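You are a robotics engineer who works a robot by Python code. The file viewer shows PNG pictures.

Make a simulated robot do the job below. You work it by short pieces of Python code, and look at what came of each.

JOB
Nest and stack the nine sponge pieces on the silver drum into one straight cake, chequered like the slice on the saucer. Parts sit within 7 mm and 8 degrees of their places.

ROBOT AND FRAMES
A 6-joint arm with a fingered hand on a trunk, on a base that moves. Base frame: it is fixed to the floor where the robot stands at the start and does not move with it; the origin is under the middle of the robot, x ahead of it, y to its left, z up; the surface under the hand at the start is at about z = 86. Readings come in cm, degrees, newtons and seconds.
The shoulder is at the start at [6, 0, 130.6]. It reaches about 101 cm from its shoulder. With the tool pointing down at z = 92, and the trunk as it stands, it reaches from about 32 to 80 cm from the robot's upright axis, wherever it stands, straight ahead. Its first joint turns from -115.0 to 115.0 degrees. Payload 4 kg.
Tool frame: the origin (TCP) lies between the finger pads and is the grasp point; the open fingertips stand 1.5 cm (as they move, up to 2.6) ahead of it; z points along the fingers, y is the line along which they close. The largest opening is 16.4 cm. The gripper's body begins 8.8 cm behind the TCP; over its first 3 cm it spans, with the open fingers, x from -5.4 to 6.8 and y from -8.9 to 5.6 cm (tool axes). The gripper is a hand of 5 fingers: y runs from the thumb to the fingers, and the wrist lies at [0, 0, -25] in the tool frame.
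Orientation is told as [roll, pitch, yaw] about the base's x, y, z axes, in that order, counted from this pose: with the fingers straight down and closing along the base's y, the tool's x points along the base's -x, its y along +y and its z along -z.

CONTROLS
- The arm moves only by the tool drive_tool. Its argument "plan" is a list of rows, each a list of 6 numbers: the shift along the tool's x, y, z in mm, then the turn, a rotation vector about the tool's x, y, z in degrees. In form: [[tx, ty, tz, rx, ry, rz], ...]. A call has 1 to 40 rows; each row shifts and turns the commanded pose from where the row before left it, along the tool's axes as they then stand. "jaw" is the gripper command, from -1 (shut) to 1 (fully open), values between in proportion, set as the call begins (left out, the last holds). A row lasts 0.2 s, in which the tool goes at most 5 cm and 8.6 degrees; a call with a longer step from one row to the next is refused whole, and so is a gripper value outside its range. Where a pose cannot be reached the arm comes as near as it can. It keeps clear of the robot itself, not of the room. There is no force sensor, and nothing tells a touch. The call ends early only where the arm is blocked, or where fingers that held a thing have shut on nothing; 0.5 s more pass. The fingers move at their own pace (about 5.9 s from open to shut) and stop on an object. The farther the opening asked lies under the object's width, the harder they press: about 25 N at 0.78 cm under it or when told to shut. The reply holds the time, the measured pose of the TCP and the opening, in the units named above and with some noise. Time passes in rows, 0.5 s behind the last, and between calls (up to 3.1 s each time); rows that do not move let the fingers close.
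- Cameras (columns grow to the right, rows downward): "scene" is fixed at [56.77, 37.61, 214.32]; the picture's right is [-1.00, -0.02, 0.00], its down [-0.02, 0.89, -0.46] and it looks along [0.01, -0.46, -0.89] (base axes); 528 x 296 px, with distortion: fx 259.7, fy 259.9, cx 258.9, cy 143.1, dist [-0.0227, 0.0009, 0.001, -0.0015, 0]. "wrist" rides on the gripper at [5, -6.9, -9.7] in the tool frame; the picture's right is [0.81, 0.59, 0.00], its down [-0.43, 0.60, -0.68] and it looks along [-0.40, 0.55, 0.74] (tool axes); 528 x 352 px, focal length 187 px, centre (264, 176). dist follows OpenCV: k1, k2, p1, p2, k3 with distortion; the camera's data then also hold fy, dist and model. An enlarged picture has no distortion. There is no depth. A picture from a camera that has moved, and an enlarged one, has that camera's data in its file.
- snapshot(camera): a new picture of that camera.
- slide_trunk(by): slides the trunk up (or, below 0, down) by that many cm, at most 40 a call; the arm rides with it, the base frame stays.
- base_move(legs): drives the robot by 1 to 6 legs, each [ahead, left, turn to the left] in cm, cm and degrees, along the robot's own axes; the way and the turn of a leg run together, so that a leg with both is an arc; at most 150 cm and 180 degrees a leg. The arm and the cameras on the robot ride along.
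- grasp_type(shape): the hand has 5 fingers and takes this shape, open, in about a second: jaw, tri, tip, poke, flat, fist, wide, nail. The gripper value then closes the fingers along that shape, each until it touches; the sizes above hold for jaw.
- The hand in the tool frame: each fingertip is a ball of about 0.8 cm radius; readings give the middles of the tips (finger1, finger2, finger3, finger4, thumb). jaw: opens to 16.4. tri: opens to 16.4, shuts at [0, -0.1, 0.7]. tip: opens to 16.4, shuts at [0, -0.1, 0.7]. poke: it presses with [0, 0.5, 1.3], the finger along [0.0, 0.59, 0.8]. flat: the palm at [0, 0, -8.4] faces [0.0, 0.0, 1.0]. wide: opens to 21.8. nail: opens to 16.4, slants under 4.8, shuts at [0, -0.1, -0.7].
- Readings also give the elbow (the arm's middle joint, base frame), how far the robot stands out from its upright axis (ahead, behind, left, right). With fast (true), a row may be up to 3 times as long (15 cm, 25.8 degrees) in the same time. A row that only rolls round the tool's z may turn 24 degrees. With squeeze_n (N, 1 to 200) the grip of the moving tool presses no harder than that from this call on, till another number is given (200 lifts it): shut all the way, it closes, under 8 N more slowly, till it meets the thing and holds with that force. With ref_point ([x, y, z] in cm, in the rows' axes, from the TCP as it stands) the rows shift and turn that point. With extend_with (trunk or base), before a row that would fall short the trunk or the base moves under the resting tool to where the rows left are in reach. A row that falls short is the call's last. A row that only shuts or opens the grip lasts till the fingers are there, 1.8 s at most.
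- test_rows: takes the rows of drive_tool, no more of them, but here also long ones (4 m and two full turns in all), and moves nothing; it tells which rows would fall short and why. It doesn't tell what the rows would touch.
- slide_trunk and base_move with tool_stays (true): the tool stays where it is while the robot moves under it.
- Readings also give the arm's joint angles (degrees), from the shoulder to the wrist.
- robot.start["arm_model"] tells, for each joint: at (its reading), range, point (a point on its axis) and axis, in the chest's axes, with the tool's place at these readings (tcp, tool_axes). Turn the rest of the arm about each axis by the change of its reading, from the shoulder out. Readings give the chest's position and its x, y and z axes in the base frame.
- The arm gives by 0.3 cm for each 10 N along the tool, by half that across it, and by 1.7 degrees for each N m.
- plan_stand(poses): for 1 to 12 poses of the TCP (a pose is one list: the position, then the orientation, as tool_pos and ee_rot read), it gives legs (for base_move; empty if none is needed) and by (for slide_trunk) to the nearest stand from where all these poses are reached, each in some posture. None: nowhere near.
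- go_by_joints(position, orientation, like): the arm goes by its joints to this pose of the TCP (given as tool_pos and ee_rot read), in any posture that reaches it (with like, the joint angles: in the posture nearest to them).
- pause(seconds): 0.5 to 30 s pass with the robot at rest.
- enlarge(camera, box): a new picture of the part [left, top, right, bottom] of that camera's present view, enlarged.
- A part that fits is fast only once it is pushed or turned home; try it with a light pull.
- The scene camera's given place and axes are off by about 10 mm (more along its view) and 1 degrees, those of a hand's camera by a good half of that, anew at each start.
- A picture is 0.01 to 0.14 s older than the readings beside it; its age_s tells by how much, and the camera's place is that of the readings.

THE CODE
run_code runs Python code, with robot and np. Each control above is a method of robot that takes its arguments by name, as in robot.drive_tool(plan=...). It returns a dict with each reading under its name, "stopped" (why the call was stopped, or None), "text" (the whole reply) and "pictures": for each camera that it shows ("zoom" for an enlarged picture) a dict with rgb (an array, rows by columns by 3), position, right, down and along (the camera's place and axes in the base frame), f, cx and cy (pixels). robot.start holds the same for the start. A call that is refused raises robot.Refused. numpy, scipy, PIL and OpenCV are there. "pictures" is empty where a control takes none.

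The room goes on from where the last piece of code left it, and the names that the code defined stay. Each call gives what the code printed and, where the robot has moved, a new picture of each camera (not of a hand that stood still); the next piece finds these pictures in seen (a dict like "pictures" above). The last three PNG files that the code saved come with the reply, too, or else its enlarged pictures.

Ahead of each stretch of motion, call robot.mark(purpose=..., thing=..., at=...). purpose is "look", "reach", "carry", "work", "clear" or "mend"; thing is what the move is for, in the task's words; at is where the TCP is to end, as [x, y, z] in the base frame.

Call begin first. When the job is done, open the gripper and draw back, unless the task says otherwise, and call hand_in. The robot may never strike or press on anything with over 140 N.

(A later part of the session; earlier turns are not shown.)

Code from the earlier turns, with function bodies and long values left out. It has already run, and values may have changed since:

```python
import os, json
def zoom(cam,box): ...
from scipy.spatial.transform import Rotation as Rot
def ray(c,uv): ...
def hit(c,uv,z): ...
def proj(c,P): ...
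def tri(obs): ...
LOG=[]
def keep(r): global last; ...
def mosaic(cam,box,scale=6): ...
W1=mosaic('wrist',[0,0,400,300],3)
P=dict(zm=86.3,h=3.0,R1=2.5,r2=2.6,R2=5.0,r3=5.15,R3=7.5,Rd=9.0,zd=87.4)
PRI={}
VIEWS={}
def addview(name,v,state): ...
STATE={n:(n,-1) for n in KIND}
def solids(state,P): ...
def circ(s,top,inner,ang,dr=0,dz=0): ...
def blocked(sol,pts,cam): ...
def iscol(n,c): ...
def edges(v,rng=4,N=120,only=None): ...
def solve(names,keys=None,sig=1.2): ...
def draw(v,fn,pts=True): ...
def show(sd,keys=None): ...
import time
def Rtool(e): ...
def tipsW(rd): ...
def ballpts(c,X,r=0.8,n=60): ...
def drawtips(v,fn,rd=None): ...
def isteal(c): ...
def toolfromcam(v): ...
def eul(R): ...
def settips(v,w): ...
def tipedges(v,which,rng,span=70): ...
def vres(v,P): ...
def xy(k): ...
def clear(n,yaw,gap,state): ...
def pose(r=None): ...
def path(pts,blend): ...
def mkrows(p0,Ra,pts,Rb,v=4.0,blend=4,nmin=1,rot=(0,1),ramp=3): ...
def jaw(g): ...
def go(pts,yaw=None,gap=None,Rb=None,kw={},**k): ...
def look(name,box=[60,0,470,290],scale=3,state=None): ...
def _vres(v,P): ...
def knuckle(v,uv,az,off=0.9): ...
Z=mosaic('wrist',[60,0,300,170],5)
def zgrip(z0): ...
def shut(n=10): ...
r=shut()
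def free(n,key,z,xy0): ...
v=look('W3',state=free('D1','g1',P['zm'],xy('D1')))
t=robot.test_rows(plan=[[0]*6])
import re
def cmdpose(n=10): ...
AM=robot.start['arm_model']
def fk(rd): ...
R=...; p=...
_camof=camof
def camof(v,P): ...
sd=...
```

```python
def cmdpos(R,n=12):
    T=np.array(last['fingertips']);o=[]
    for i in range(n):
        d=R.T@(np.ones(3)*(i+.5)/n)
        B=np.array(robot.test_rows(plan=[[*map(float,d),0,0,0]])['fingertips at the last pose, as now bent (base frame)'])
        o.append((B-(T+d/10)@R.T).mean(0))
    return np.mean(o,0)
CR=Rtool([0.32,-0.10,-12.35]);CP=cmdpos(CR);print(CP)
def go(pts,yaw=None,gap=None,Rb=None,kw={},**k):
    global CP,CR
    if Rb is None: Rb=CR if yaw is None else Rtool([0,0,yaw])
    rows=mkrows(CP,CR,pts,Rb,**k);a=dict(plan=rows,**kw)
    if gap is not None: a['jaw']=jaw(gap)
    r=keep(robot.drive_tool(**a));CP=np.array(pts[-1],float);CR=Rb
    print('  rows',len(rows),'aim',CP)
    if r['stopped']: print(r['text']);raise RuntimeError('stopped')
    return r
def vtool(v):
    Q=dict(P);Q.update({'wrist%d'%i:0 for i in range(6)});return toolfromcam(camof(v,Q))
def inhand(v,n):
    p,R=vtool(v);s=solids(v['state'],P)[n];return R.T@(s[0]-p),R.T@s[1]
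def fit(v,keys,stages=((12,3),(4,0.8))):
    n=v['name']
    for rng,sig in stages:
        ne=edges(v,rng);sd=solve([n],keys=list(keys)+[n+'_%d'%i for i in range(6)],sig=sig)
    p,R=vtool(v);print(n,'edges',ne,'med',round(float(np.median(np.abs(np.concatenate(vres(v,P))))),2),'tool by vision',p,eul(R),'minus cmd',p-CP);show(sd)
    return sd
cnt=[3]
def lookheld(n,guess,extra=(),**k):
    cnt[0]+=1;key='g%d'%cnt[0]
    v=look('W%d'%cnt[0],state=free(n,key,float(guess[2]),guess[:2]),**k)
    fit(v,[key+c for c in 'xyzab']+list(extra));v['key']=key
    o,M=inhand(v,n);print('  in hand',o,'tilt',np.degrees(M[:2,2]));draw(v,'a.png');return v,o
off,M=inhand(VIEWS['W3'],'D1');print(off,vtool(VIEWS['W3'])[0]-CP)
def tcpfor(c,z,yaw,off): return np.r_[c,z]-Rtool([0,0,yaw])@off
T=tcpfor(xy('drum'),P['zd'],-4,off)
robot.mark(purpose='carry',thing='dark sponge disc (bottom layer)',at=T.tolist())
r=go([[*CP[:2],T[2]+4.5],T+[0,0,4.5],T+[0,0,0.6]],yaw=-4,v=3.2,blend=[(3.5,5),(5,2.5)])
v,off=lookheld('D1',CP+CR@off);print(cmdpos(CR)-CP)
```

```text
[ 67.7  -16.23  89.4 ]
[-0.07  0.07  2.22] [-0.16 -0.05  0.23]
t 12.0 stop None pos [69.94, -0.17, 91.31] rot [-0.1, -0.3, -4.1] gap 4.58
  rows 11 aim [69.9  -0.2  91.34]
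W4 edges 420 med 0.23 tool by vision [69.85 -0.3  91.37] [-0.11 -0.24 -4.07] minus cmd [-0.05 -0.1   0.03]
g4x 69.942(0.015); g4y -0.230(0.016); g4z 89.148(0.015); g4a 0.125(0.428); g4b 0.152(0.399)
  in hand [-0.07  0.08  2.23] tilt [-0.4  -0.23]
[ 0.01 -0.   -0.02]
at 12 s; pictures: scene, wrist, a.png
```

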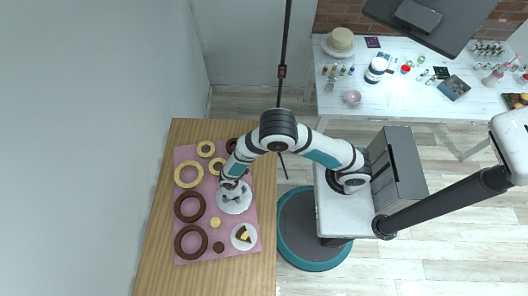

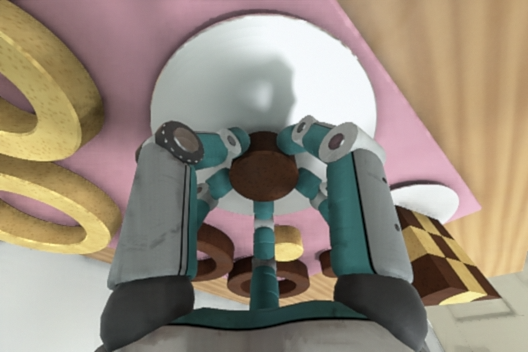

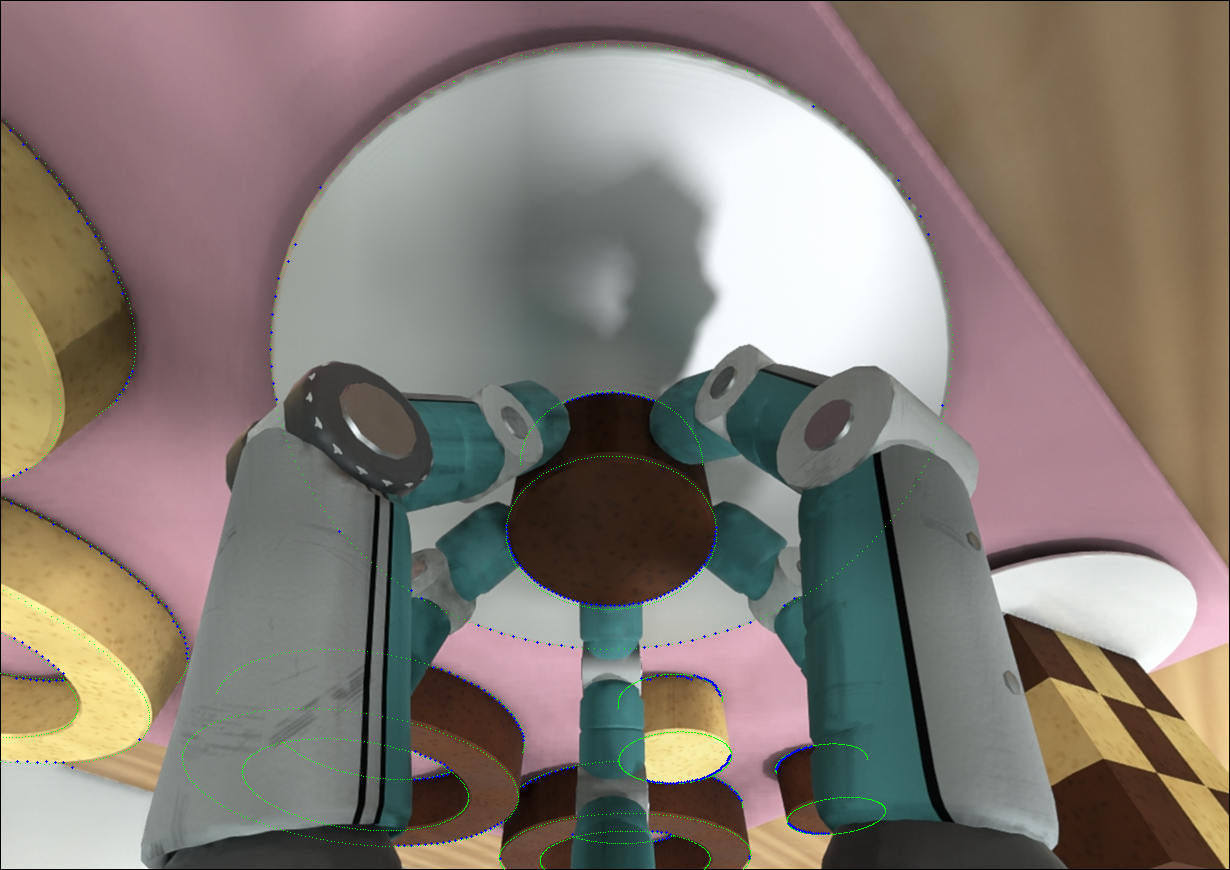

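```python
def setdown(v,target,z,press=0.06,vv=1.0):
    k=v['key'];d=np.r_[target-xy(k),z-P[k+'z']-press];print('move by',d)
    if d[2]<-2: return go([CP+[d[0],d[1],-0.3],CP+d],v=vv,blend=0.15,ramp=2)
    return go([CP+d],v=vv,ramp=1,nmin=2)
def release(n,thing,layer,gap):
    robot.mark(purpose='clear',thing=thing,at=(CP+[0,0,4.5]).tolist())
    r=keep(robot.drive_tool(plan=[[0]*6],jaw=jaw(gap)))
    STATE[n]=('p'+n,layer);P['p'+n+'x'],P['p'+n+'y']=map(float,(CP+CR@off)[:2])
def lookfree(keys=(),**k):
    cnt[0]+=1;v=look('W%d'%cnt[0],**k);fit(v,[a+c for a in keys for c in 'xy']);draw(v,'a.png');return v
setdown(v,xy('drum'),P['zd'])
release('D1','dark sponge disc (bottom layer)',0,6.2)
G=np.r_[xy('MY2'),zgrip(P['zm'])]
robot.mark(purpose='reach',thing='light middle sponge ring (bottom layer)',at=G.tolist())
r=go([[*CP[:2],96.5],[*G[:2],96.5],G+[0,0,3.2]],yaw=4,gap=11.5,v=3.2,blend=[(3.5,5),(5,2.5)])
print(r['fingertips'])
v=lookfree(['pD1'])
```

```text
move by [ 0.04  0.09 -0.69]
t 13.1 stop None pos [69.86, 0.02, 90.82] rot [-0.1, -0.3, -4.1] gap 4.58
  rows 2 aim [69.94 -0.11 90.65]
t 14.4 stop None pos [69.86, -0.01, 90.77] rot [-0.1, -0.3, -4.1] gap 6.2
t 16.9 stop None pos [79.15, -14.83, 92.69] rot [-0.1, 0.2, 4.1] gap 11.33
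  rows 11 aim [ 79.22 -15.04  92.64]
[[6.19, -2.01, 0.69], [3.84, 5.35, 0.6], [-3.86, 5.32, 0.69], [-6.16, -1.97, 0.7], [0.04, -6.52, 0.68]]
W5 edges 523 med 0.28 tool by vision [ 79.06 -14.89  92.69] [0.02 0.14 4.11] minus cmd [-0.16  0.15  0.04]
pD1x 69.890(0.010); pD1y 0.126(0.038)
at 17 s; pictures: scene, wrist, a.png
```

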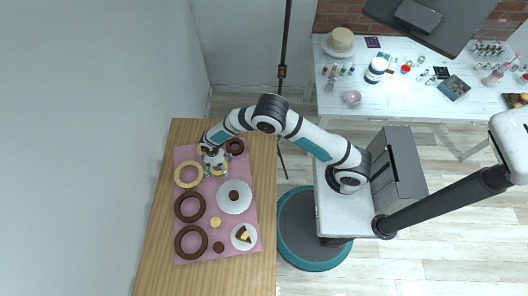

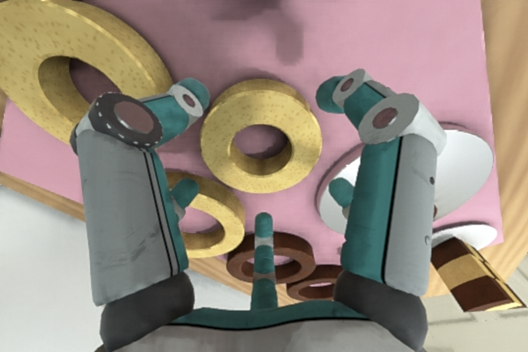

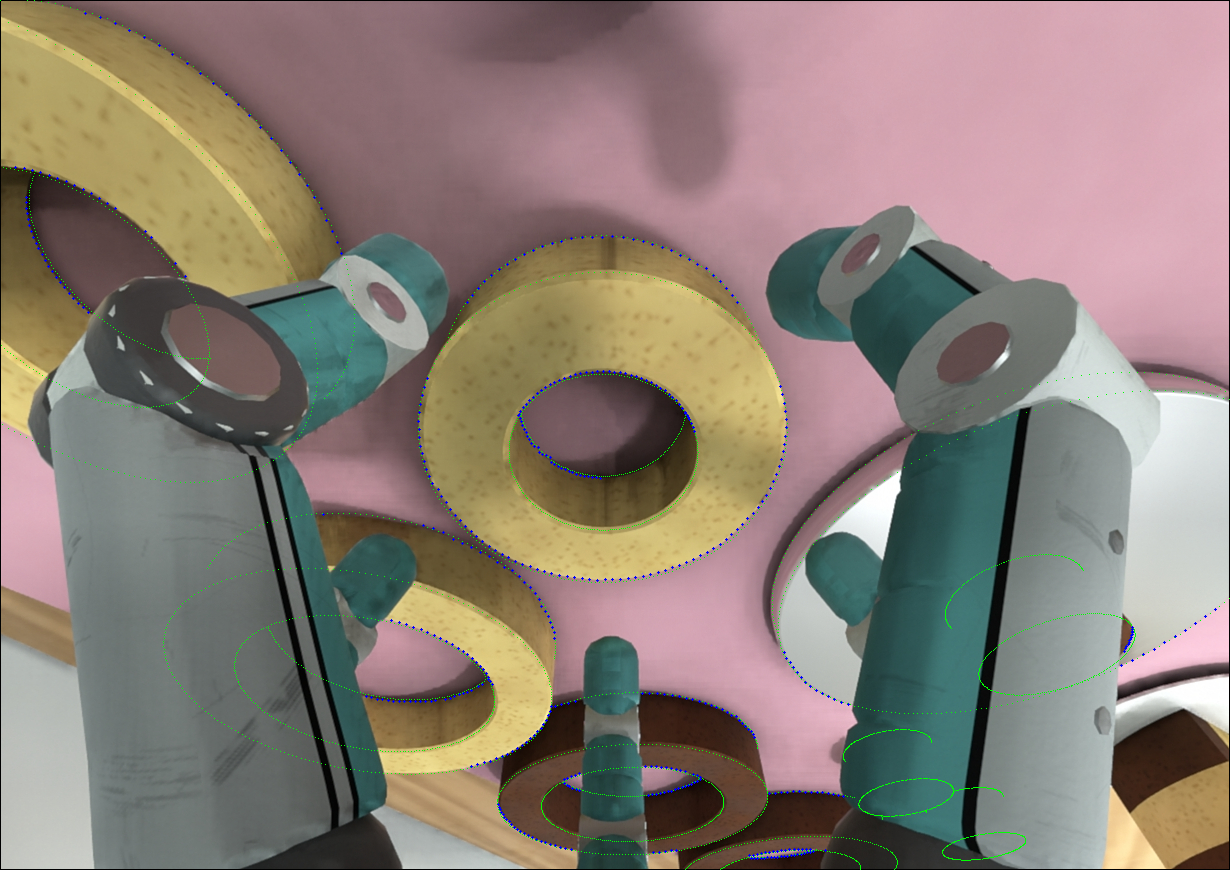

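```python
def lookscene(keys,box=[165,130,275,275]):
    cnt[0]+=1;v=mosaic('scene',box);n='S%d'%cnt[0];addview(n,v,STATE)
    for i in (3,4): P[n+'_%d'%i]=0.;PRI[n+'_%d'%i]=(0,0.01)
    for rng,sig in ((8,3),(3,0.8)):
        edges(v,rng);sd=solve([n],keys=[a+c for a in keys for c in 'xy']+[n+'_3',n+'_4'],sig=sig)
    show(sd);draw(v,'s.png',False);return v
lookscene(['pD1']);print(xy('drum'))
r=go([G],v=1.5,ramp=2)
r=shut()
v,off=lookheld('MY2',np.r_[xy('MY2'),P['zm']])
```

```text
pD1x 69.911(0.010); pD1y -0.036(0.009)
[69.98 -0.14]
t 18.2 stop None pos [79.2, -15.09, 89.29] rot [-0.1, 0.2, 4.1] gap 11.33
  rows 5 aim [ 79.22 -15.04  89.44]
t 20.1 stop None pos [79.2, -15.1, 89.29] rot [-0.2, 0.2, 4.1] gap 9.29
[[5.11, -1.71, 0.61], [3.21, 4.45, 0.57], [-3.2, 4.51, 0.58], [-5.37, -1.69, 0.72], [-0.06, -5.52, 0.56]]
W7 edges 346 med 0.25 tool by vision [ 79.02 -15.15  89.29] [ 0.05 -0.04  4.18] minus cmd [-0.19 -0.11 -0.15]
g7x 79.155(0.007); g7y -15.196(0.009); g7z 87.366(0.009); g7a 0.039(0.077); g7b -0.043(0.077)
  in hand [-0.13 -0.06  1.93] tilt [0.   0.02]
at 20 s; pictures: scene, wrist, s.png, a.png
```

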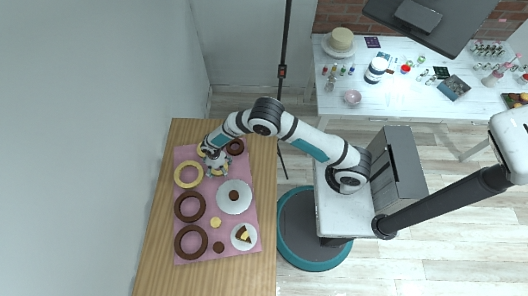

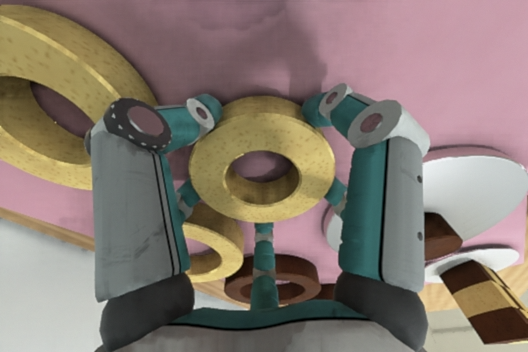

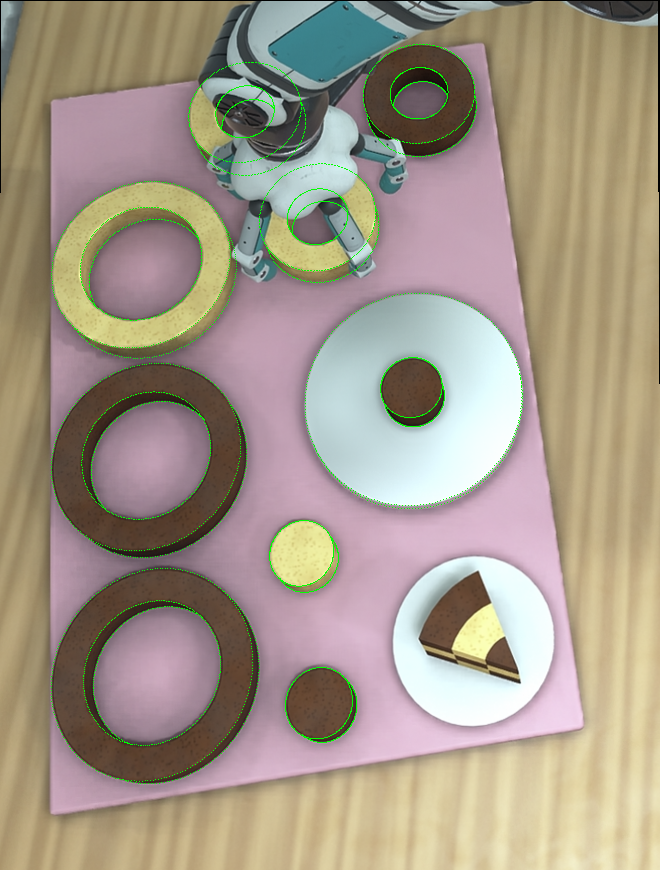

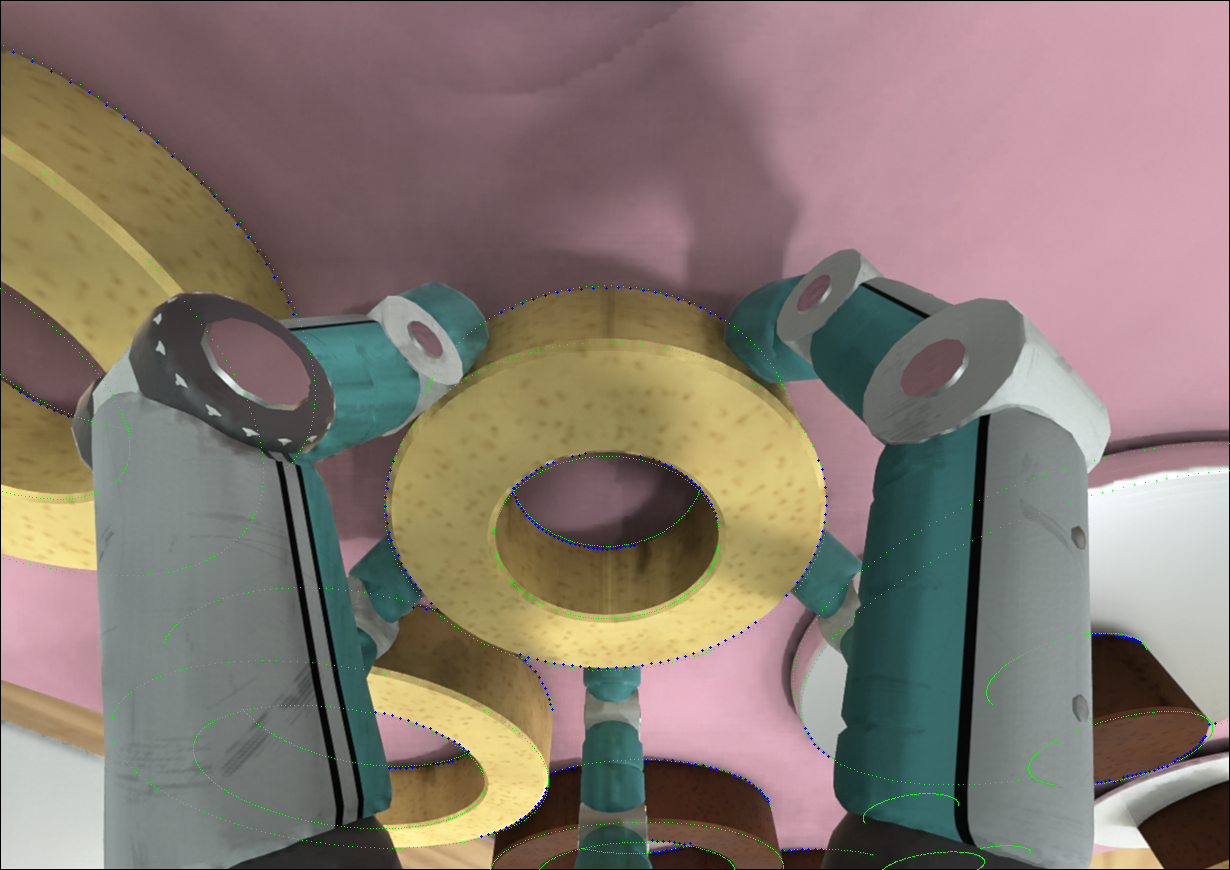

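```python
def carry(n,thing,c,layer,yaw,hover,zc):
    global v,off
    T=tcpfor(c,P['zd']+layer*P['h'],yaw,off)
    robot.mark(purpose='carry',thing=thing,at=T.tolist())
    zt=max(zc,T[2]+hover+3.0)
    go([[*CP[:2],zt],[*T[:2],zt],T+[0,0,hover]],yaw=yaw,v=3.0,blend=[(min(4,zt-CP[2]-2),4),(4,2.0)])
    v,off=lookheld(n,CP+CR@off)
    print('offset to place',xy(v['key'])-c,'height',P[v['key']+'z']-P['zd']-layer*P['h'])
carry('MY2','light middle sponge ring (bottom layer)',xy('pD1'),0,0,P['h']+0.6,96)
ys=np.arange(-40,41,2);print(dict(zip(ys.tolist(),np.round([clear('L1',y,16.4,STATE) for y in ys],2).tolist())))
```

```text
t 23.5 stop None pos [69.76, -0.1, 93.71] rot [0.1, 0.1, -0.1] gap 9.29
  rows 12 aim [69.78  0.03 93.77]
W8 edges 596 med 0.18 tool by vision [69.72 -0.13 93.71] [ 0.22 -0.02 -0.09] minus cmd [-0.06 -0.16 -0.06]
g8x 69.865(0.007); g8y -0.184(0.007); g8z 91.786(0.009); g8a 0.229(0.073); g8b -0.065(0.073)
  in hand [-0.14 -0.06  1.93] tilt [ 0.05 -0.01]
offset to place [-0.05 -0.15] height 3.2673465376125677
{-40: 0.44, -38: 0.67, -36: 0.9, -34: 0.81, -32: 0.69, -30: 0.59, -28: 0.54, -26: 0.52, -24: 0.54, -22: 0.59, -20: 0.68, -18: 0.8, -16: 0.95, -14: 0.78, -12: 0.55, -10: 0.33, -8: 0.13, -6: -0.06, -4: -0.23, -2: -0.38, 0: -0.51, 2: -0.62, 4: -0.71, 6: -0.78, 8: -0.82, 10: -0.84, 12: -0.83, 14: -0.8, 16: -0.74, 18: -0.67, 20: -0.57, 22: -0.45, 24: -0.3, 26: -0.14, 28: 0.04, 30: 0.23, 32: 0.44, 34: 0.67, 36: 0.9, 38: 0.81, 40: 0.69}
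at 24 s; pictures: scene, wrist, a.png
```

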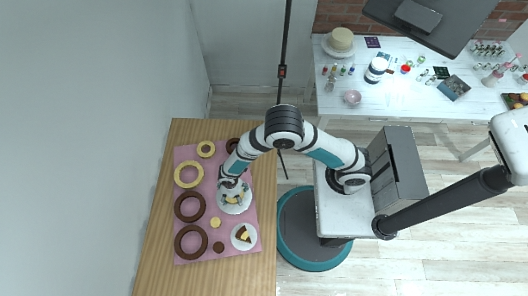

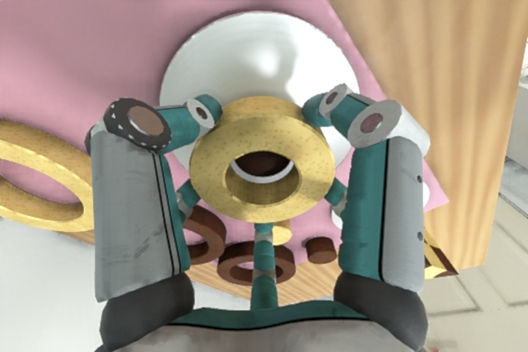

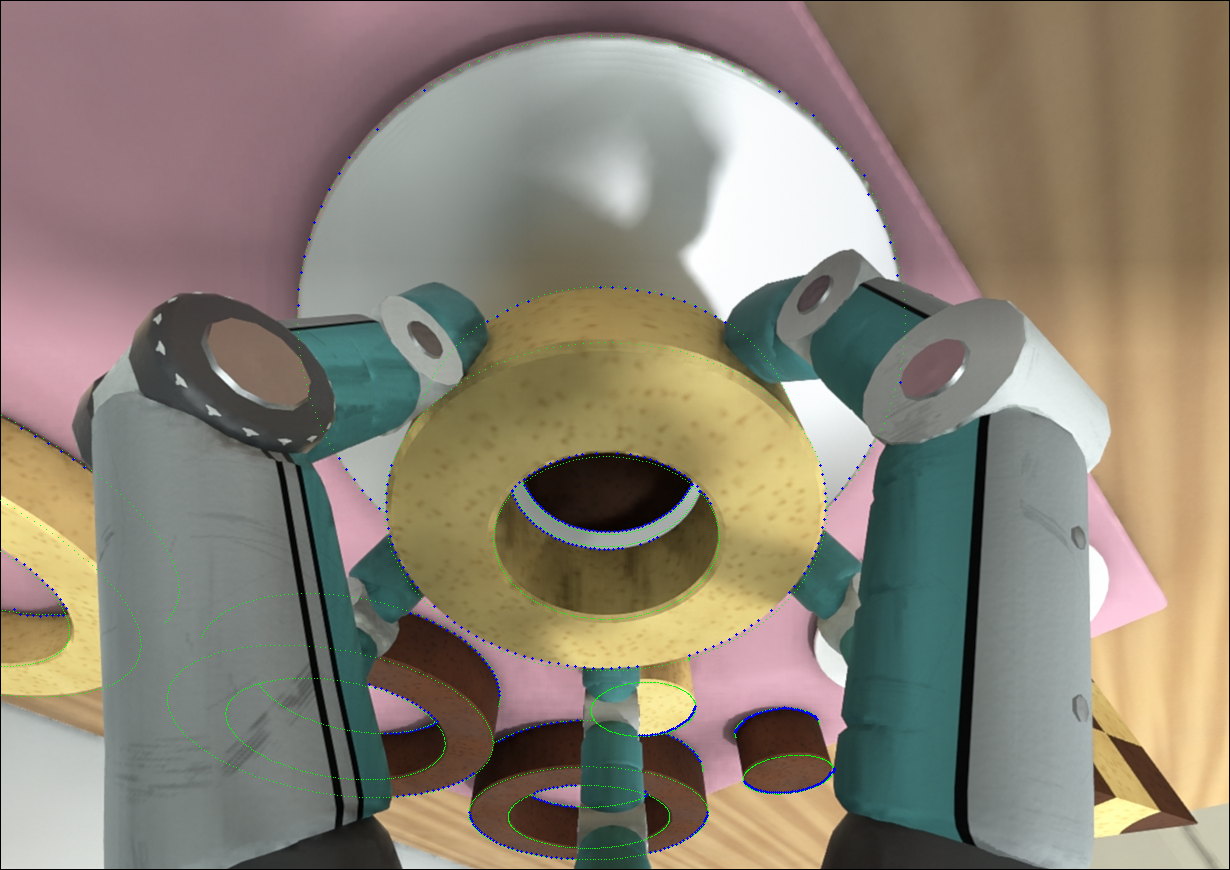

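```python
r=go([CP+[0.03,0.04,-1.25]],v=0.6,ramp=1)
v,off=lookheld('MY2',CP+CR@off,extra=['pD1x','pD1y'])
```

```text
t 24.6 stop None pos [69.93, 0.08, 92.57] rot [0.1, 0.1, -0.1] gap 9.29
  rows 4 aim [69.81  0.07 92.52]
W9 edges 494 med 0.17 tool by vision [69.84 -0.04 92.5 ] [ 0.17  0.04 -0.07] minus cmd [ 0.02 -0.11 -0.03]
g9x 69.977(0.007); g9y -0.095(0.008); g9z 90.569(0.010); g9a 0.195(0.079); g9b -0.024(0.080); pD1x 69.966(0.010); pD1y 0.042(0.016)
  in hand [-0.14 -0.06  1.93] tilt [ 0.06 -0.02]
at 25 s; pictures: scene, wrist, a.png
```

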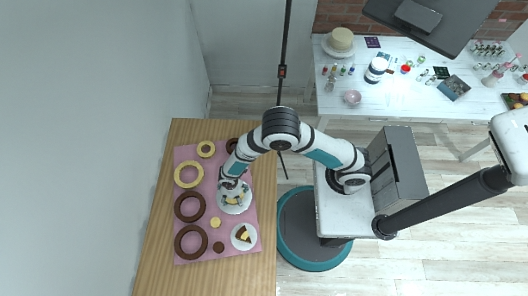

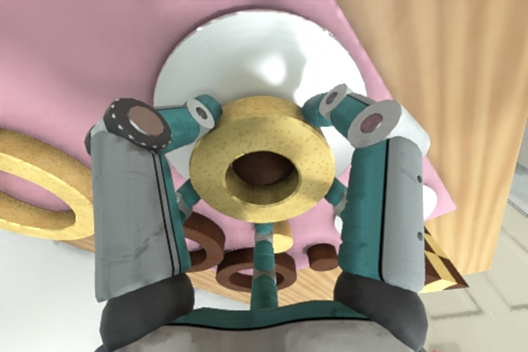

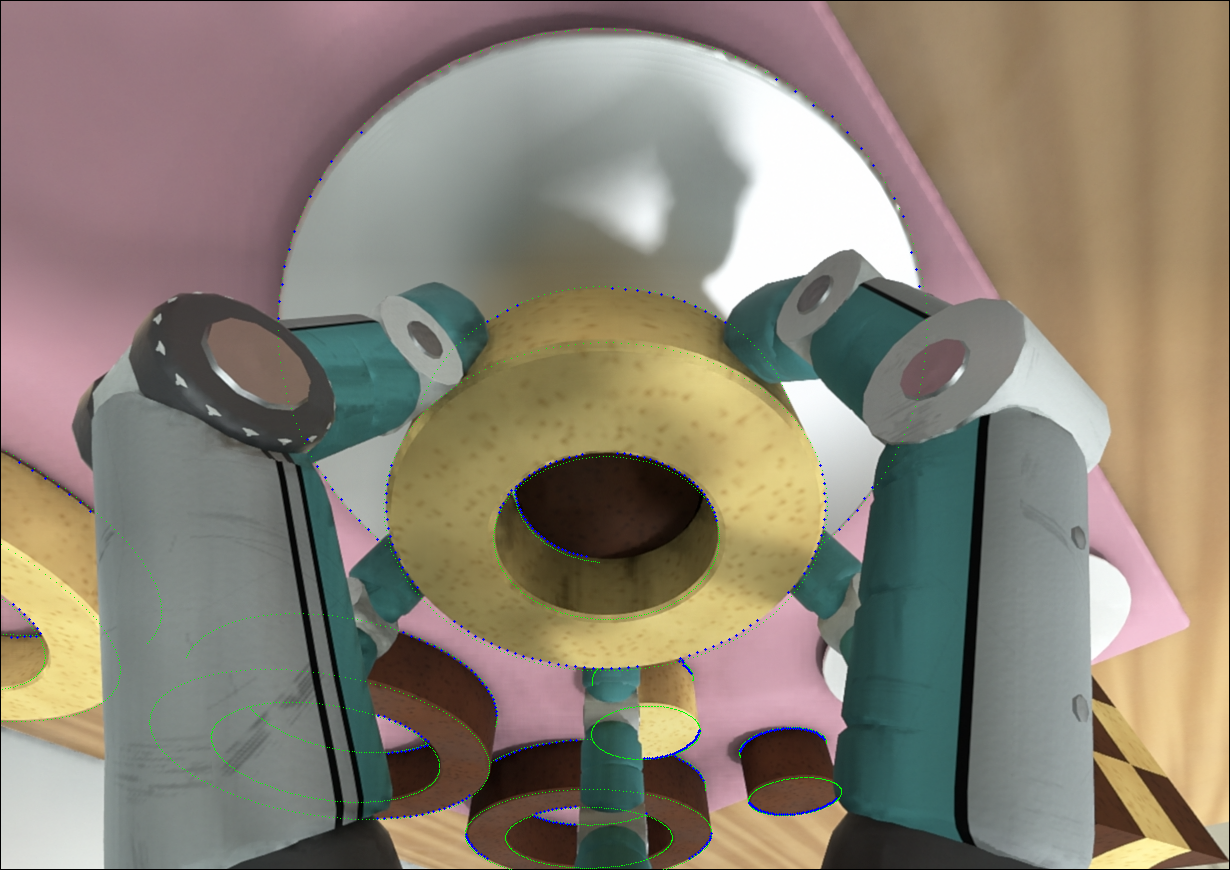

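```python
r=go([CP+[0,0,P['zd']-P[v['key']+'z']-0.06]],v=1.0,ramp=2)
release('MY2','light middle sponge ring (bottom layer)',0,11.2)
def reach(n,thing,yaw,gap,zt,hover=3.2,via=[],**k):
    global G
    G=np.r_[xy(n),zgrip(P['zm'])]
    robot.mark(purpose='reach',thing=thing,at=G.tolist())
    r=go([[*CP[:2],zt]]+[[*q,zt] for q in via]+[[*G[:2],zt],G+[0,0,hover]],yaw=yaw,gap=gap,v=3.6,blend=[(min(4,zt-CP[2]-2.0),5)]+[6]*len(via)+[(5,min(4,zt-G[2]-4))],**k)
    print(r['fingertips'])
reach('L1','dark outer sponge ring (bottom layer)',-16,16.4,96.5)
lookscene(['pD1','pMY2'])
v=lookfree()
```

```text
t 25.9 stop None pos [69.85, 0.05, 90.41] rot [0.1, 0.2, -0.1] gap 9.28
  rows 5 aim [69.81  0.07 90.41]
t 27.2 stop None pos [69.79, 0.1, 90.28] rot [0.1, 0.1, -0.1] gap 11.1
t 30.3 stop None pos [87.6, 21.83, 92.71] rot [-0.1, 0.0, -16.1] gap 16.39
  rows 13 aim [87.66 21.87 92.64]
[[8.65, -2.81, 0.7], [5.4, 7.26, 0.68], [-5.3, 7.25, 0.73], [-8.62, -2.85, 0.65], [0.01, -9.02, 0.74]]
pD1x 69.966(5.000); pD1y 0.042(5.000); pMY2x 69.954(5.000); pMY2y 0.008(5.000)
W11 edges 266 med 0.14 tool by vision [87.44 21.64 92.69] [ -0.09   0.07 -16.14] minus cmd [-0.21 -0.23  0.04]
at 30 s; pictures: scene, wrist, s.png, a.png
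```

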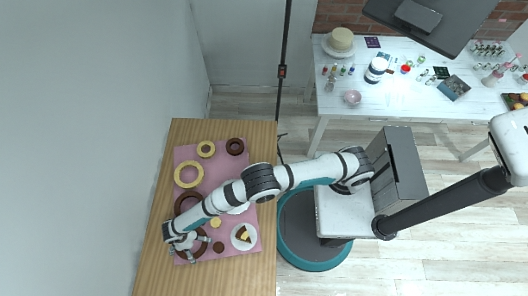

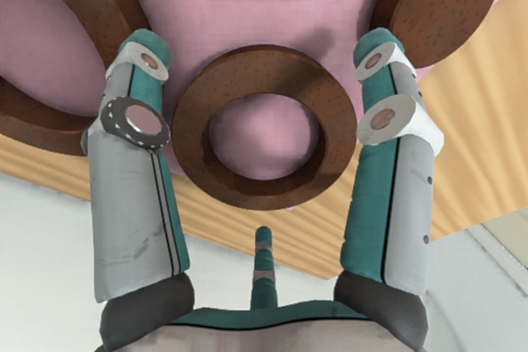

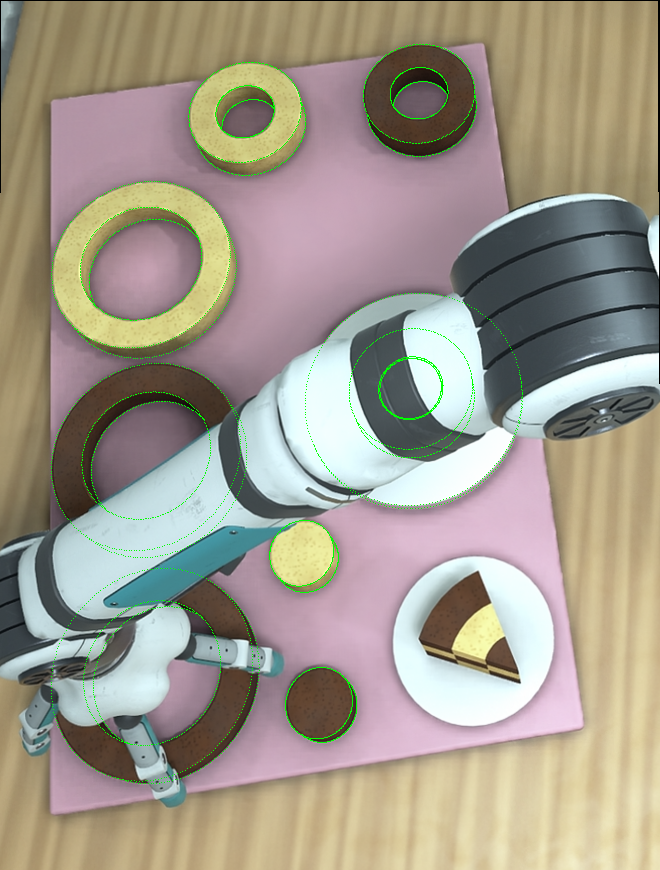

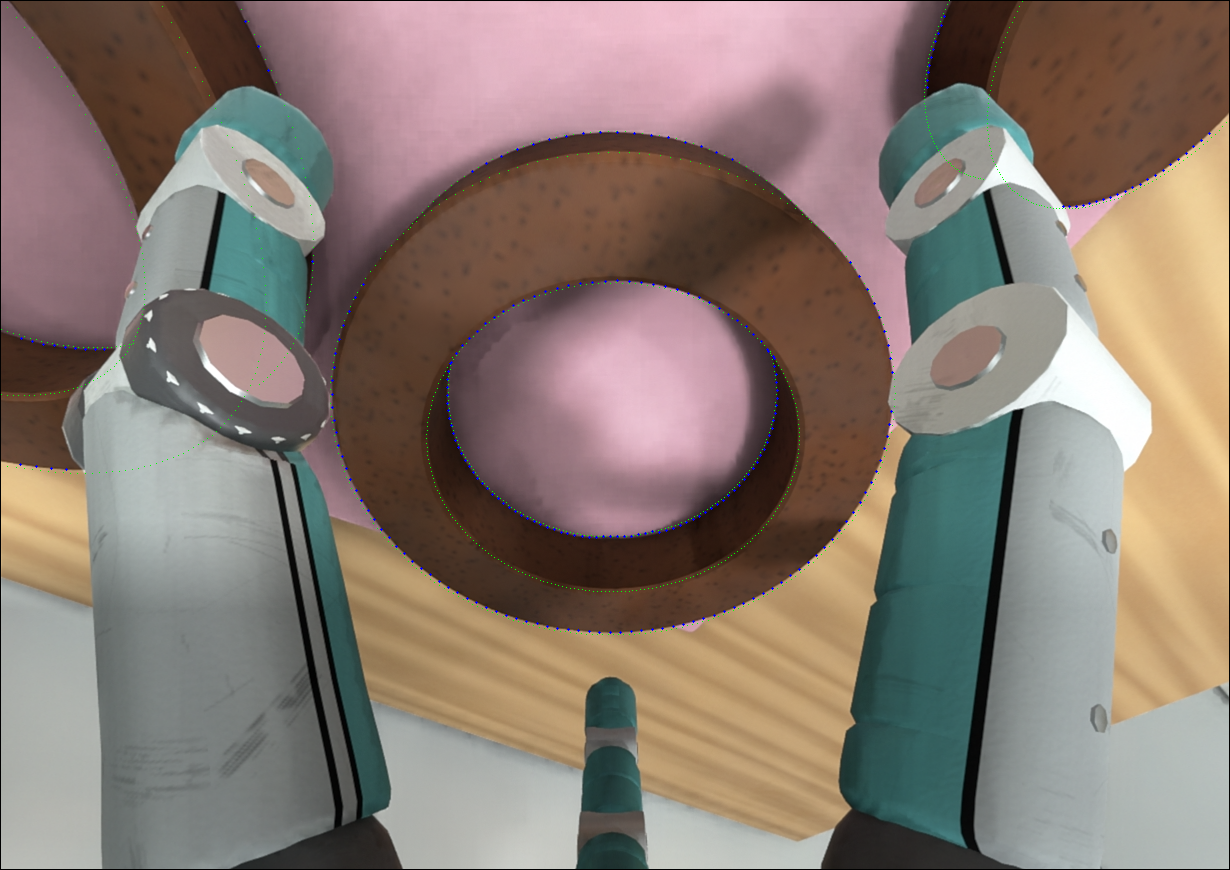

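```python
def grip(n,corr=(0,0)):
    global v,off
    go([G+[*corr,0]],v=1.5,ramp=2)
    shut()
    v,off=lookheld(n,np.r_[xy(n),P['zm']])
grip('L1',(0.08,0.08))
t0=time.time()
sd=solve(list(VIEWS),sig=0.8);show(sd);print(time.time()-t0)
off,M=inhand(v,'L1');print(off)
```

```text
t 31.5 stop None pos [87.69, 22.04, 89.27] rot [-0.1, 0.0, -16.1] gap 16.39
  rows 5 aim [87.74 21.95 89.44]
t 33.2 stop None pos [87.68, 22.03, 89.3] rot [-0.1, 0.1, -16.1] gap 14.66
[[7.53, -2.36, 0.75], [4.71, 6.33, 0.7], [-4.7, 6.41, 0.71], [-7.65, -2.55, 0.7], [-0.03, -7.92, 0.65]]
W12 edges 213 med 0.13 tool by vision [87.53 21.82 89.38] [ -0.06   0.17 -16.17] minus cmd [-0.21 -0.13 -0.06]
g12x 87.585(0.005); g12y 21.816(0.008); g12z 87.376(0.011); g12a 0.026(0.072); g12b 0.110(0.068)
  in hand [-0.06  0.01  2.01] tilt [ 0.05 -0.06]
zm 87.311(0.043); h 2.765(0.007); R1 2.470(0.002); r2 2.578(0.003); R2 4.965(0.004); r3 5.080(0.004); R3 7.475(0.005); Rd 8.893(0.010); zd 88.484(0.043); L1x 87.674(0.033); L1y 21.999(0.032); L2x 90.697(0.028); L2y 5.809(0.027); LYx 93.717(0.027); LYy -10.345(0.026); MY1x 86.779(0.025); MY1y -24.837(0.024); MY2x 79.269(0.021); MY2y -15.030(0.021); MDx 71.494(0.022); MDy -27.191(0.022); D1x 67.921(0.019); D1y -16.190(0.019); DYx 77.476(0.026); DYy 13.030(0.026); D2x 74.972(0.031); D2y 23.756(0.030); drumx 69.976(0.021); drumy -0.107(0.021); wrist0 -0.062(0.020); wrist1 -0.161(0.028); wrist2 -0.666(0.041); wrist3 0.241(0.024); wrist4 0.265(0.035); wrist5 0.464(0.035); scene0 0.761(0.087); scene1 -0.924(0.074); scene2 1.331(0.083); scene3 0.219(0.033); scene4 -0.445(0.038); scene5 -0.427(0.038); biasW -0.604(0.117); biasY -0.185(0.024); biasD -0.055(0.023); rt 0.824(0.016); c10 0.150(0.007); c11 0.150(0.009); c00 0.117(0.008); c01 0.133(0.008); g1x 67.635(0.025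); g1y -16.221(0.025); g1z 87.336(0.046); g1a 0.214(0.418); g1b -0.063(0.435); fs -0.001(0.001); g4x 69.946(0.025); g4y -0.195(0.027); g4z 89.074(0.046); g4a 0.039(0.435); g4b 0.229(0.404); pD1x 69.914(0.021); pD1y 0.025(0.021); g7x 79.190(0.022); g7y -15.175(0.023); g7z 87.315(0.044); g7a -0.006(0.081); g7b 0.028(0.080); g8x 69.872(0.022); g8y -0.120(0.022); g8z 91.745(0.043); g8a 0.175(0.076); g8b -0.016(0.076); g9x 69.961(0.022); g9y -0.073(0.022); g9z 90.495(0.044); g9a 0.216(0.082); g9b -0.051(0.081); pMY2x 69.954(5.000); pMY2y 0.008(5.000); g12x 87.603(0.032); g12y 21.940(0.033); g12z 87.317(0.044); g12a 0.064(0.076); g12b 0.066(0.072)
73.62603664398193
[-0.05  0.02  2.05]
at 33 s; pictures: scene, wrist, a.png
```

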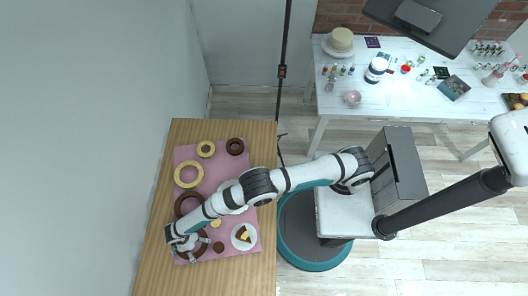

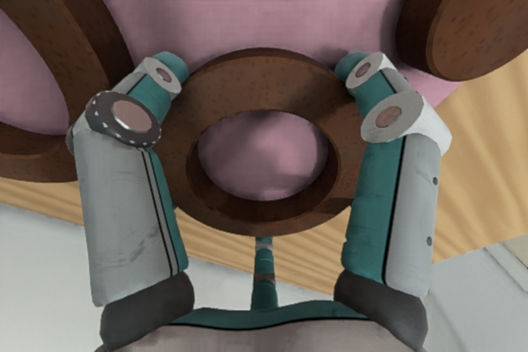

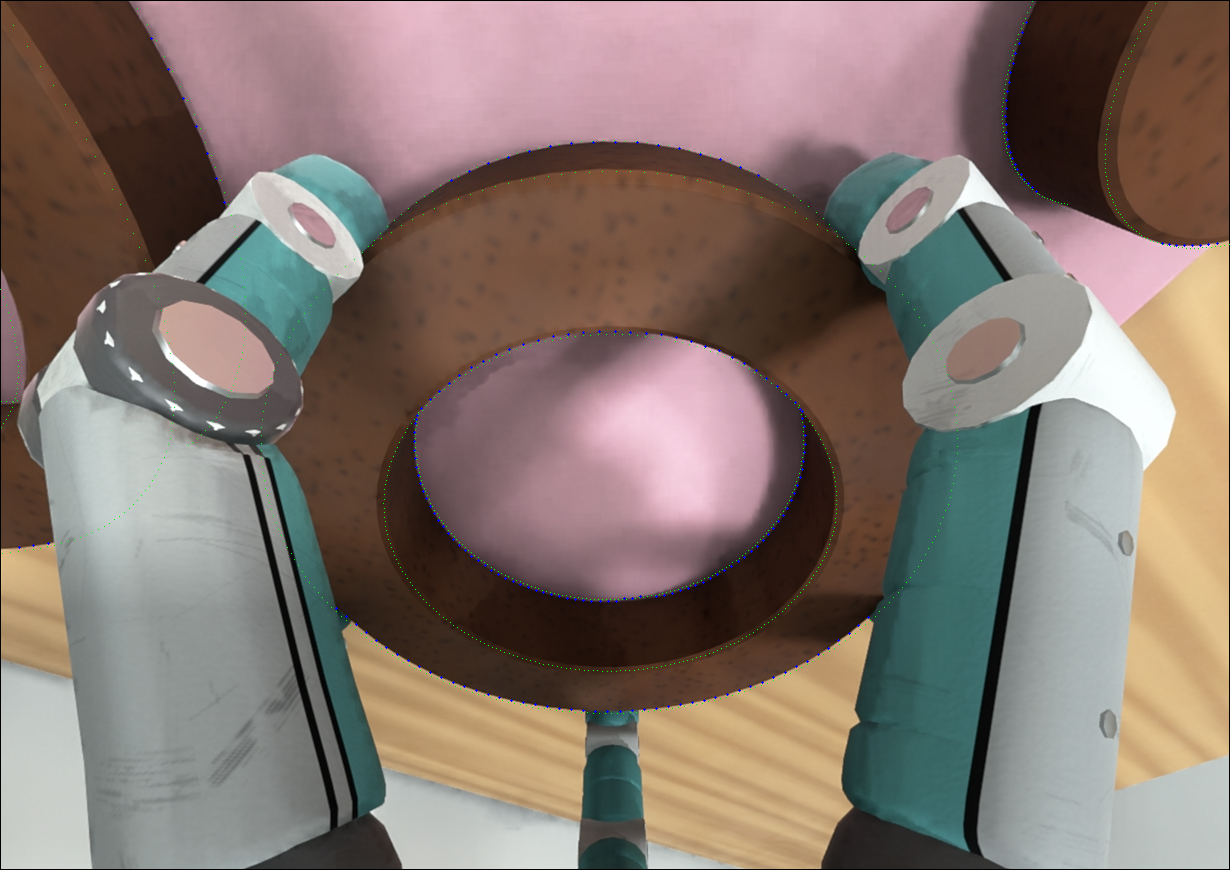

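```python
P['pMY2x'],P['pMY2y']=69.95,-0.05
carry('L1','dark outer sponge ring (bottom layer)',xy('pMY2'),0,-6,P['h']+0.6,96.5)
def rel(inner):
    k=v['key'];fit(v,[k+c for c in 'xyzab']+[a+c for a in inner for c in 'xy']);draw(v,'a.png')
    print('ring minus inner',xy(k)-xy(inner[0]),'inner minus drum',xy(inner[0])-xy('drum'))
rel(['pMY2','pD1'])
```

```text
t 36.8 stop None pos [69.99, -0.14, 93.66] rot [-0.2, 0.0, -6.1] gap 14.57
  rows 16 aim [69.9  -0.06 93.9 ]
W13 edges 553 med 0.18 tool by vision [69.96 -0.2  93.75] [-0.07 -0.   -6.02] minus cmd [ 0.06 -0.14 -0.14]
g13x 70.014(0.006); g13y -0.180(0.006); g13z 91.719(0.009); g13a 0.048(0.053); g13b -0.249(0.057)
  in hand [-0.05  0.03  2.03] tilt [ 0.24 -0.14]
offset to place [ 0.06 -0.13] height 3.235328224742986
W13 edges 566 med 0.18 tool by vision [69.98 -0.14 93.76] [-0.15  0.04 -6.07] minus cmd [ 0.08 -0.07 -0.14]
g13x 70.032(0.010); g13y -0.120(0.009); g13z 91.725(0.009); g13a -0.034(0.055); g13b -0.208(0.059); pMY2x 69.969(0.010); pMY2y 0.011(0.009); pD1x 69.961(0.012); pD1y 0.126(0.011)
ring minus inner [ 0.06 -0.13] inner minus drum [-0.01  0.12]
at 37 s; pictures: scene, wrist, a.png
```

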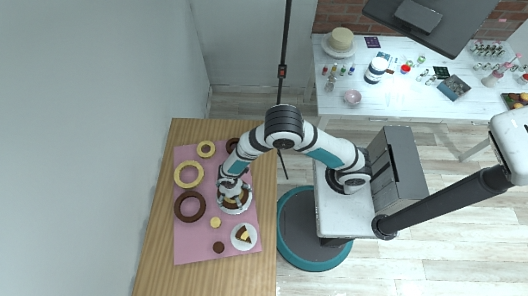

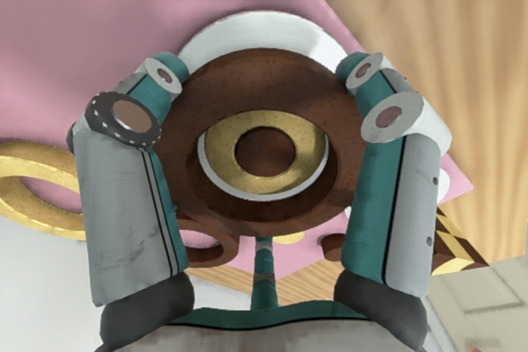

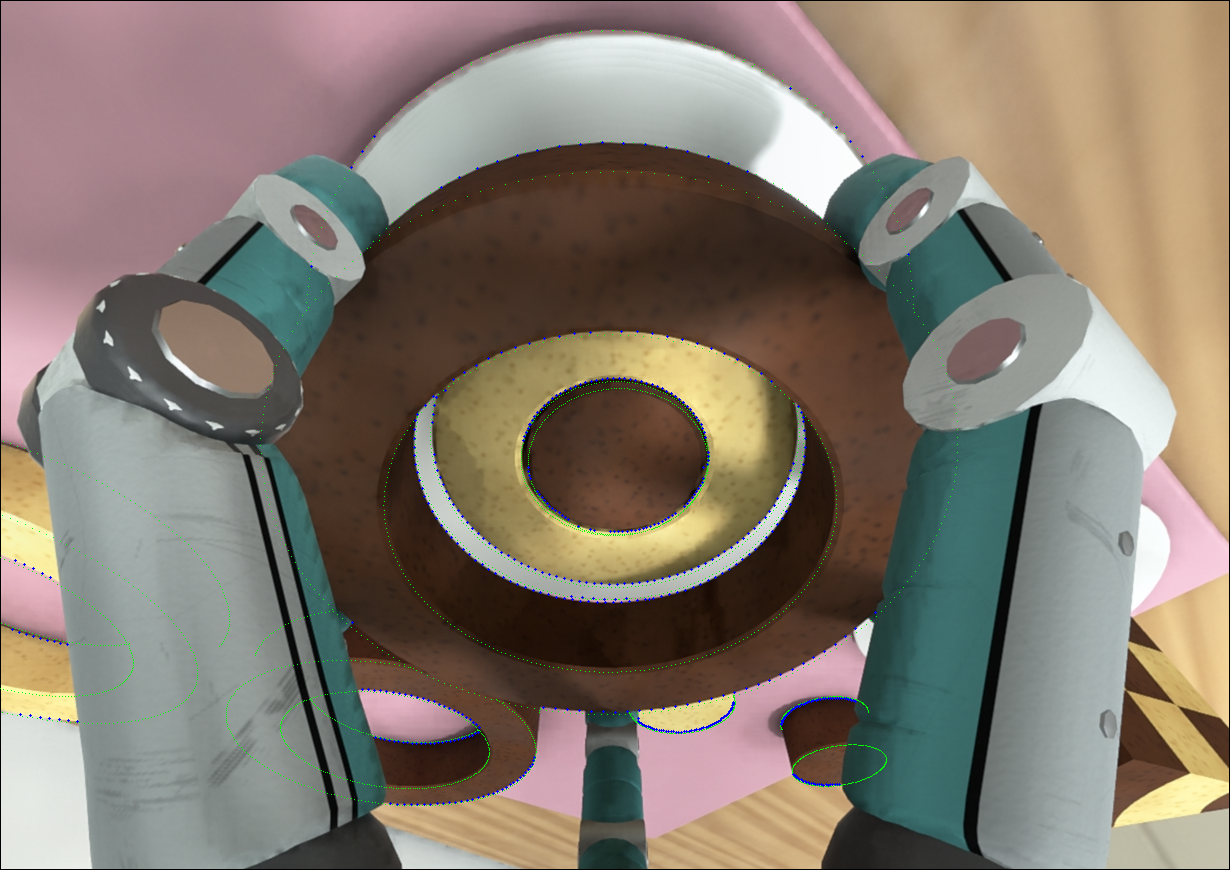

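```python
def lower(n,layer,corr,press=0.05):
    global v,off
    dz=P['zd']+layer*P['h']-P[v['key']+'z']-press
    if dz<-2: go([CP+[*corr,-0.35],CP+[*corr,dz]],v=0.7,blend=0.15,ramp=2)
    else: go([CP+[*corr,dz]],v=0.5,ramp=1,nmin=2)
    v,off=lookheld(n,CP+CR@off)
    k=v['key'];hh=P[k+'z']-P['zd']-layer*P['h'];print('height over seat',hh,'off drum centre',xy(k)-xy('drum'))
    return abs(hh)<0.15 and np.hypot(P[k+'a'],P[k+'b'])<1.5
print(lower('L1',0,(-0.04,0.06)))
```

```text
t 38.7 stop None pos [70.06, 0.04, 90.58] rot [-0.2, 0.0, -6.1] gap 14.57
  rows 7 aim [69.86 -0.   90.61]
W14 edges 443 med 0.23 tool by vision [69.98  0.   90.55] [-0.11 -0.09 -6.07] minus cmd [ 0.12  0.   -0.06]
g14x 70.044(0.007); g14y 0.008(0.007); g14z 88.546(0.008); g14a -0.350(0.070); g14b 0.061(0.063)
  in hand [-0.05  0.02  2.  ] tilt [-0.12  0.24]
height over seat 0.062338309562491645 off drum centre [0.07 0.11]
True
at 39 s; pictures: scene, wrist, a.png
```

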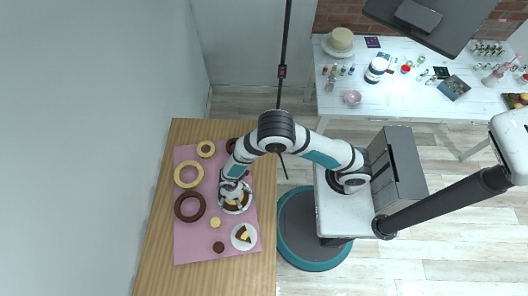

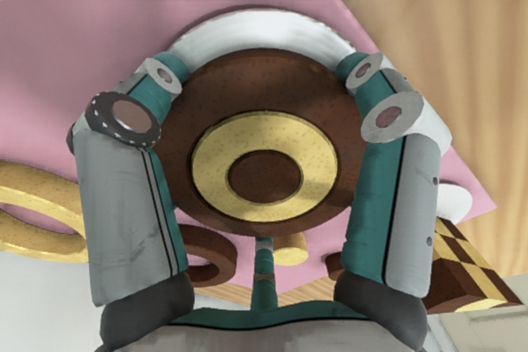

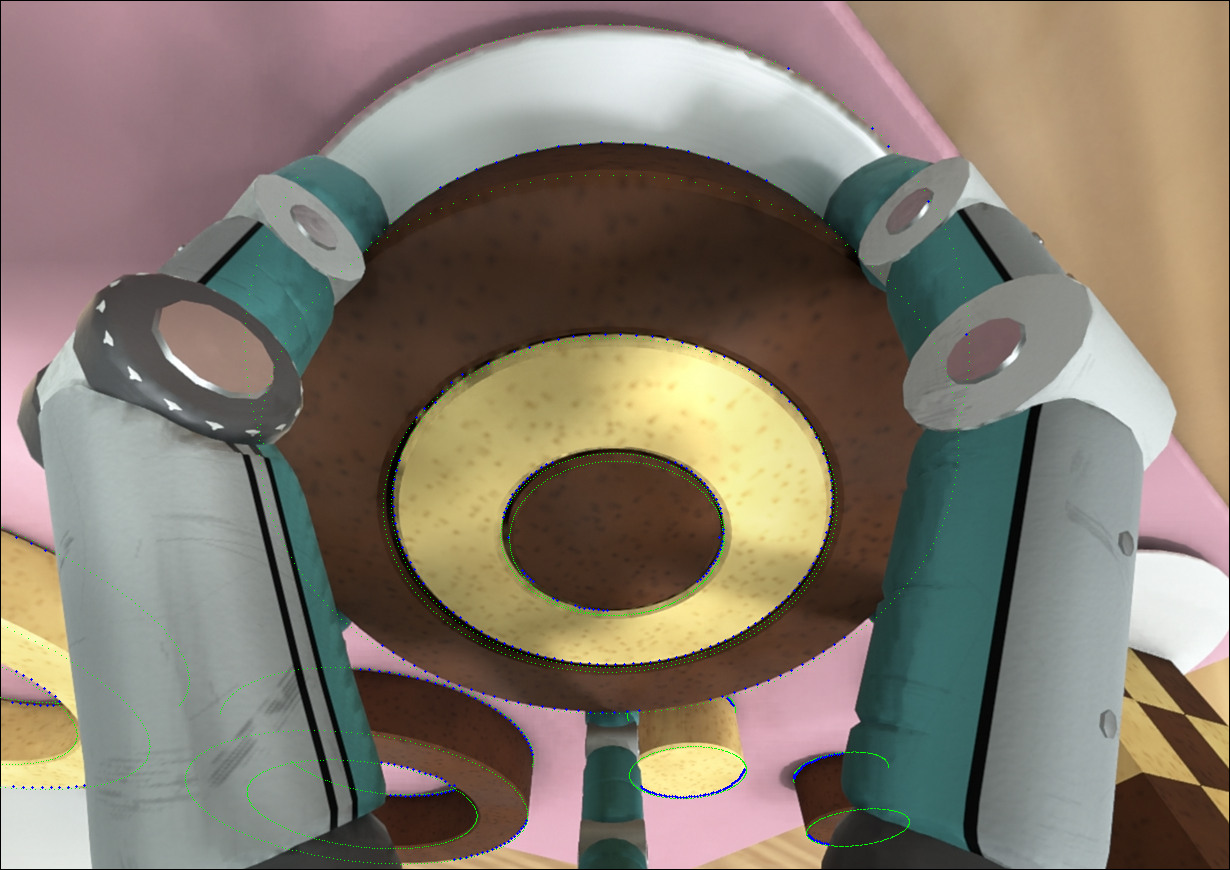

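```python
def release_up(n,thing,layer,up=3.5):
    global CP
    STATE[n]=('p'+n,layer);P['p'+n+'x'],P['p'+n+'y']=map(float,xy(v['key']))
    T=CP+[0,0,up];robot.mark(purpose='clear',thing=thing,at=T.tolist())
    r=keep(robot.drive_tool(plan=[[0]*6]+mkrows(CP,CR,[T],CR,v=2.0,ramp=2),jaw=1));CP=T
    if r['stopped']: raise RuntimeError(r['text'])
release_up('L1','dark outer sponge ring (bottom layer)',0)
G=np.r_[xy('DY'),zgrip(P['zm'])]
robot.mark(purpose='reach',thing='light sponge disc (middle layer)',at=G.tolist())
r=go([CP+[0,0,2],[*G[:2],96],G+[0,0,3.6]],yaw=6,gap=6.4,blend=[(2,4),(5,2.2)],nmin=16)
v=lookfree(['pL1'])
```

```text
t 41.2 stop None pos [70.1, 0.04, 94.22] rot [-0.2, 0.0, -6.1] gap 16.38
t 44.6 stop None pos [77.7, 13.05, 92.83] rot [0.1, 0.3, 5.9] gap 6.43
  rows 16 aim [77.48 13.03 92.99]
W15 edges 254 med 0.39 tool by vision [77.54 13.   92.91] [0.14 0.12 5.73] minus cmd [ 0.06 -0.03 -0.08]
pL1x 69.967(0.009); pL1y 0.021(0.008)
at 45 s; pictures: scene, wrist, a.png
```

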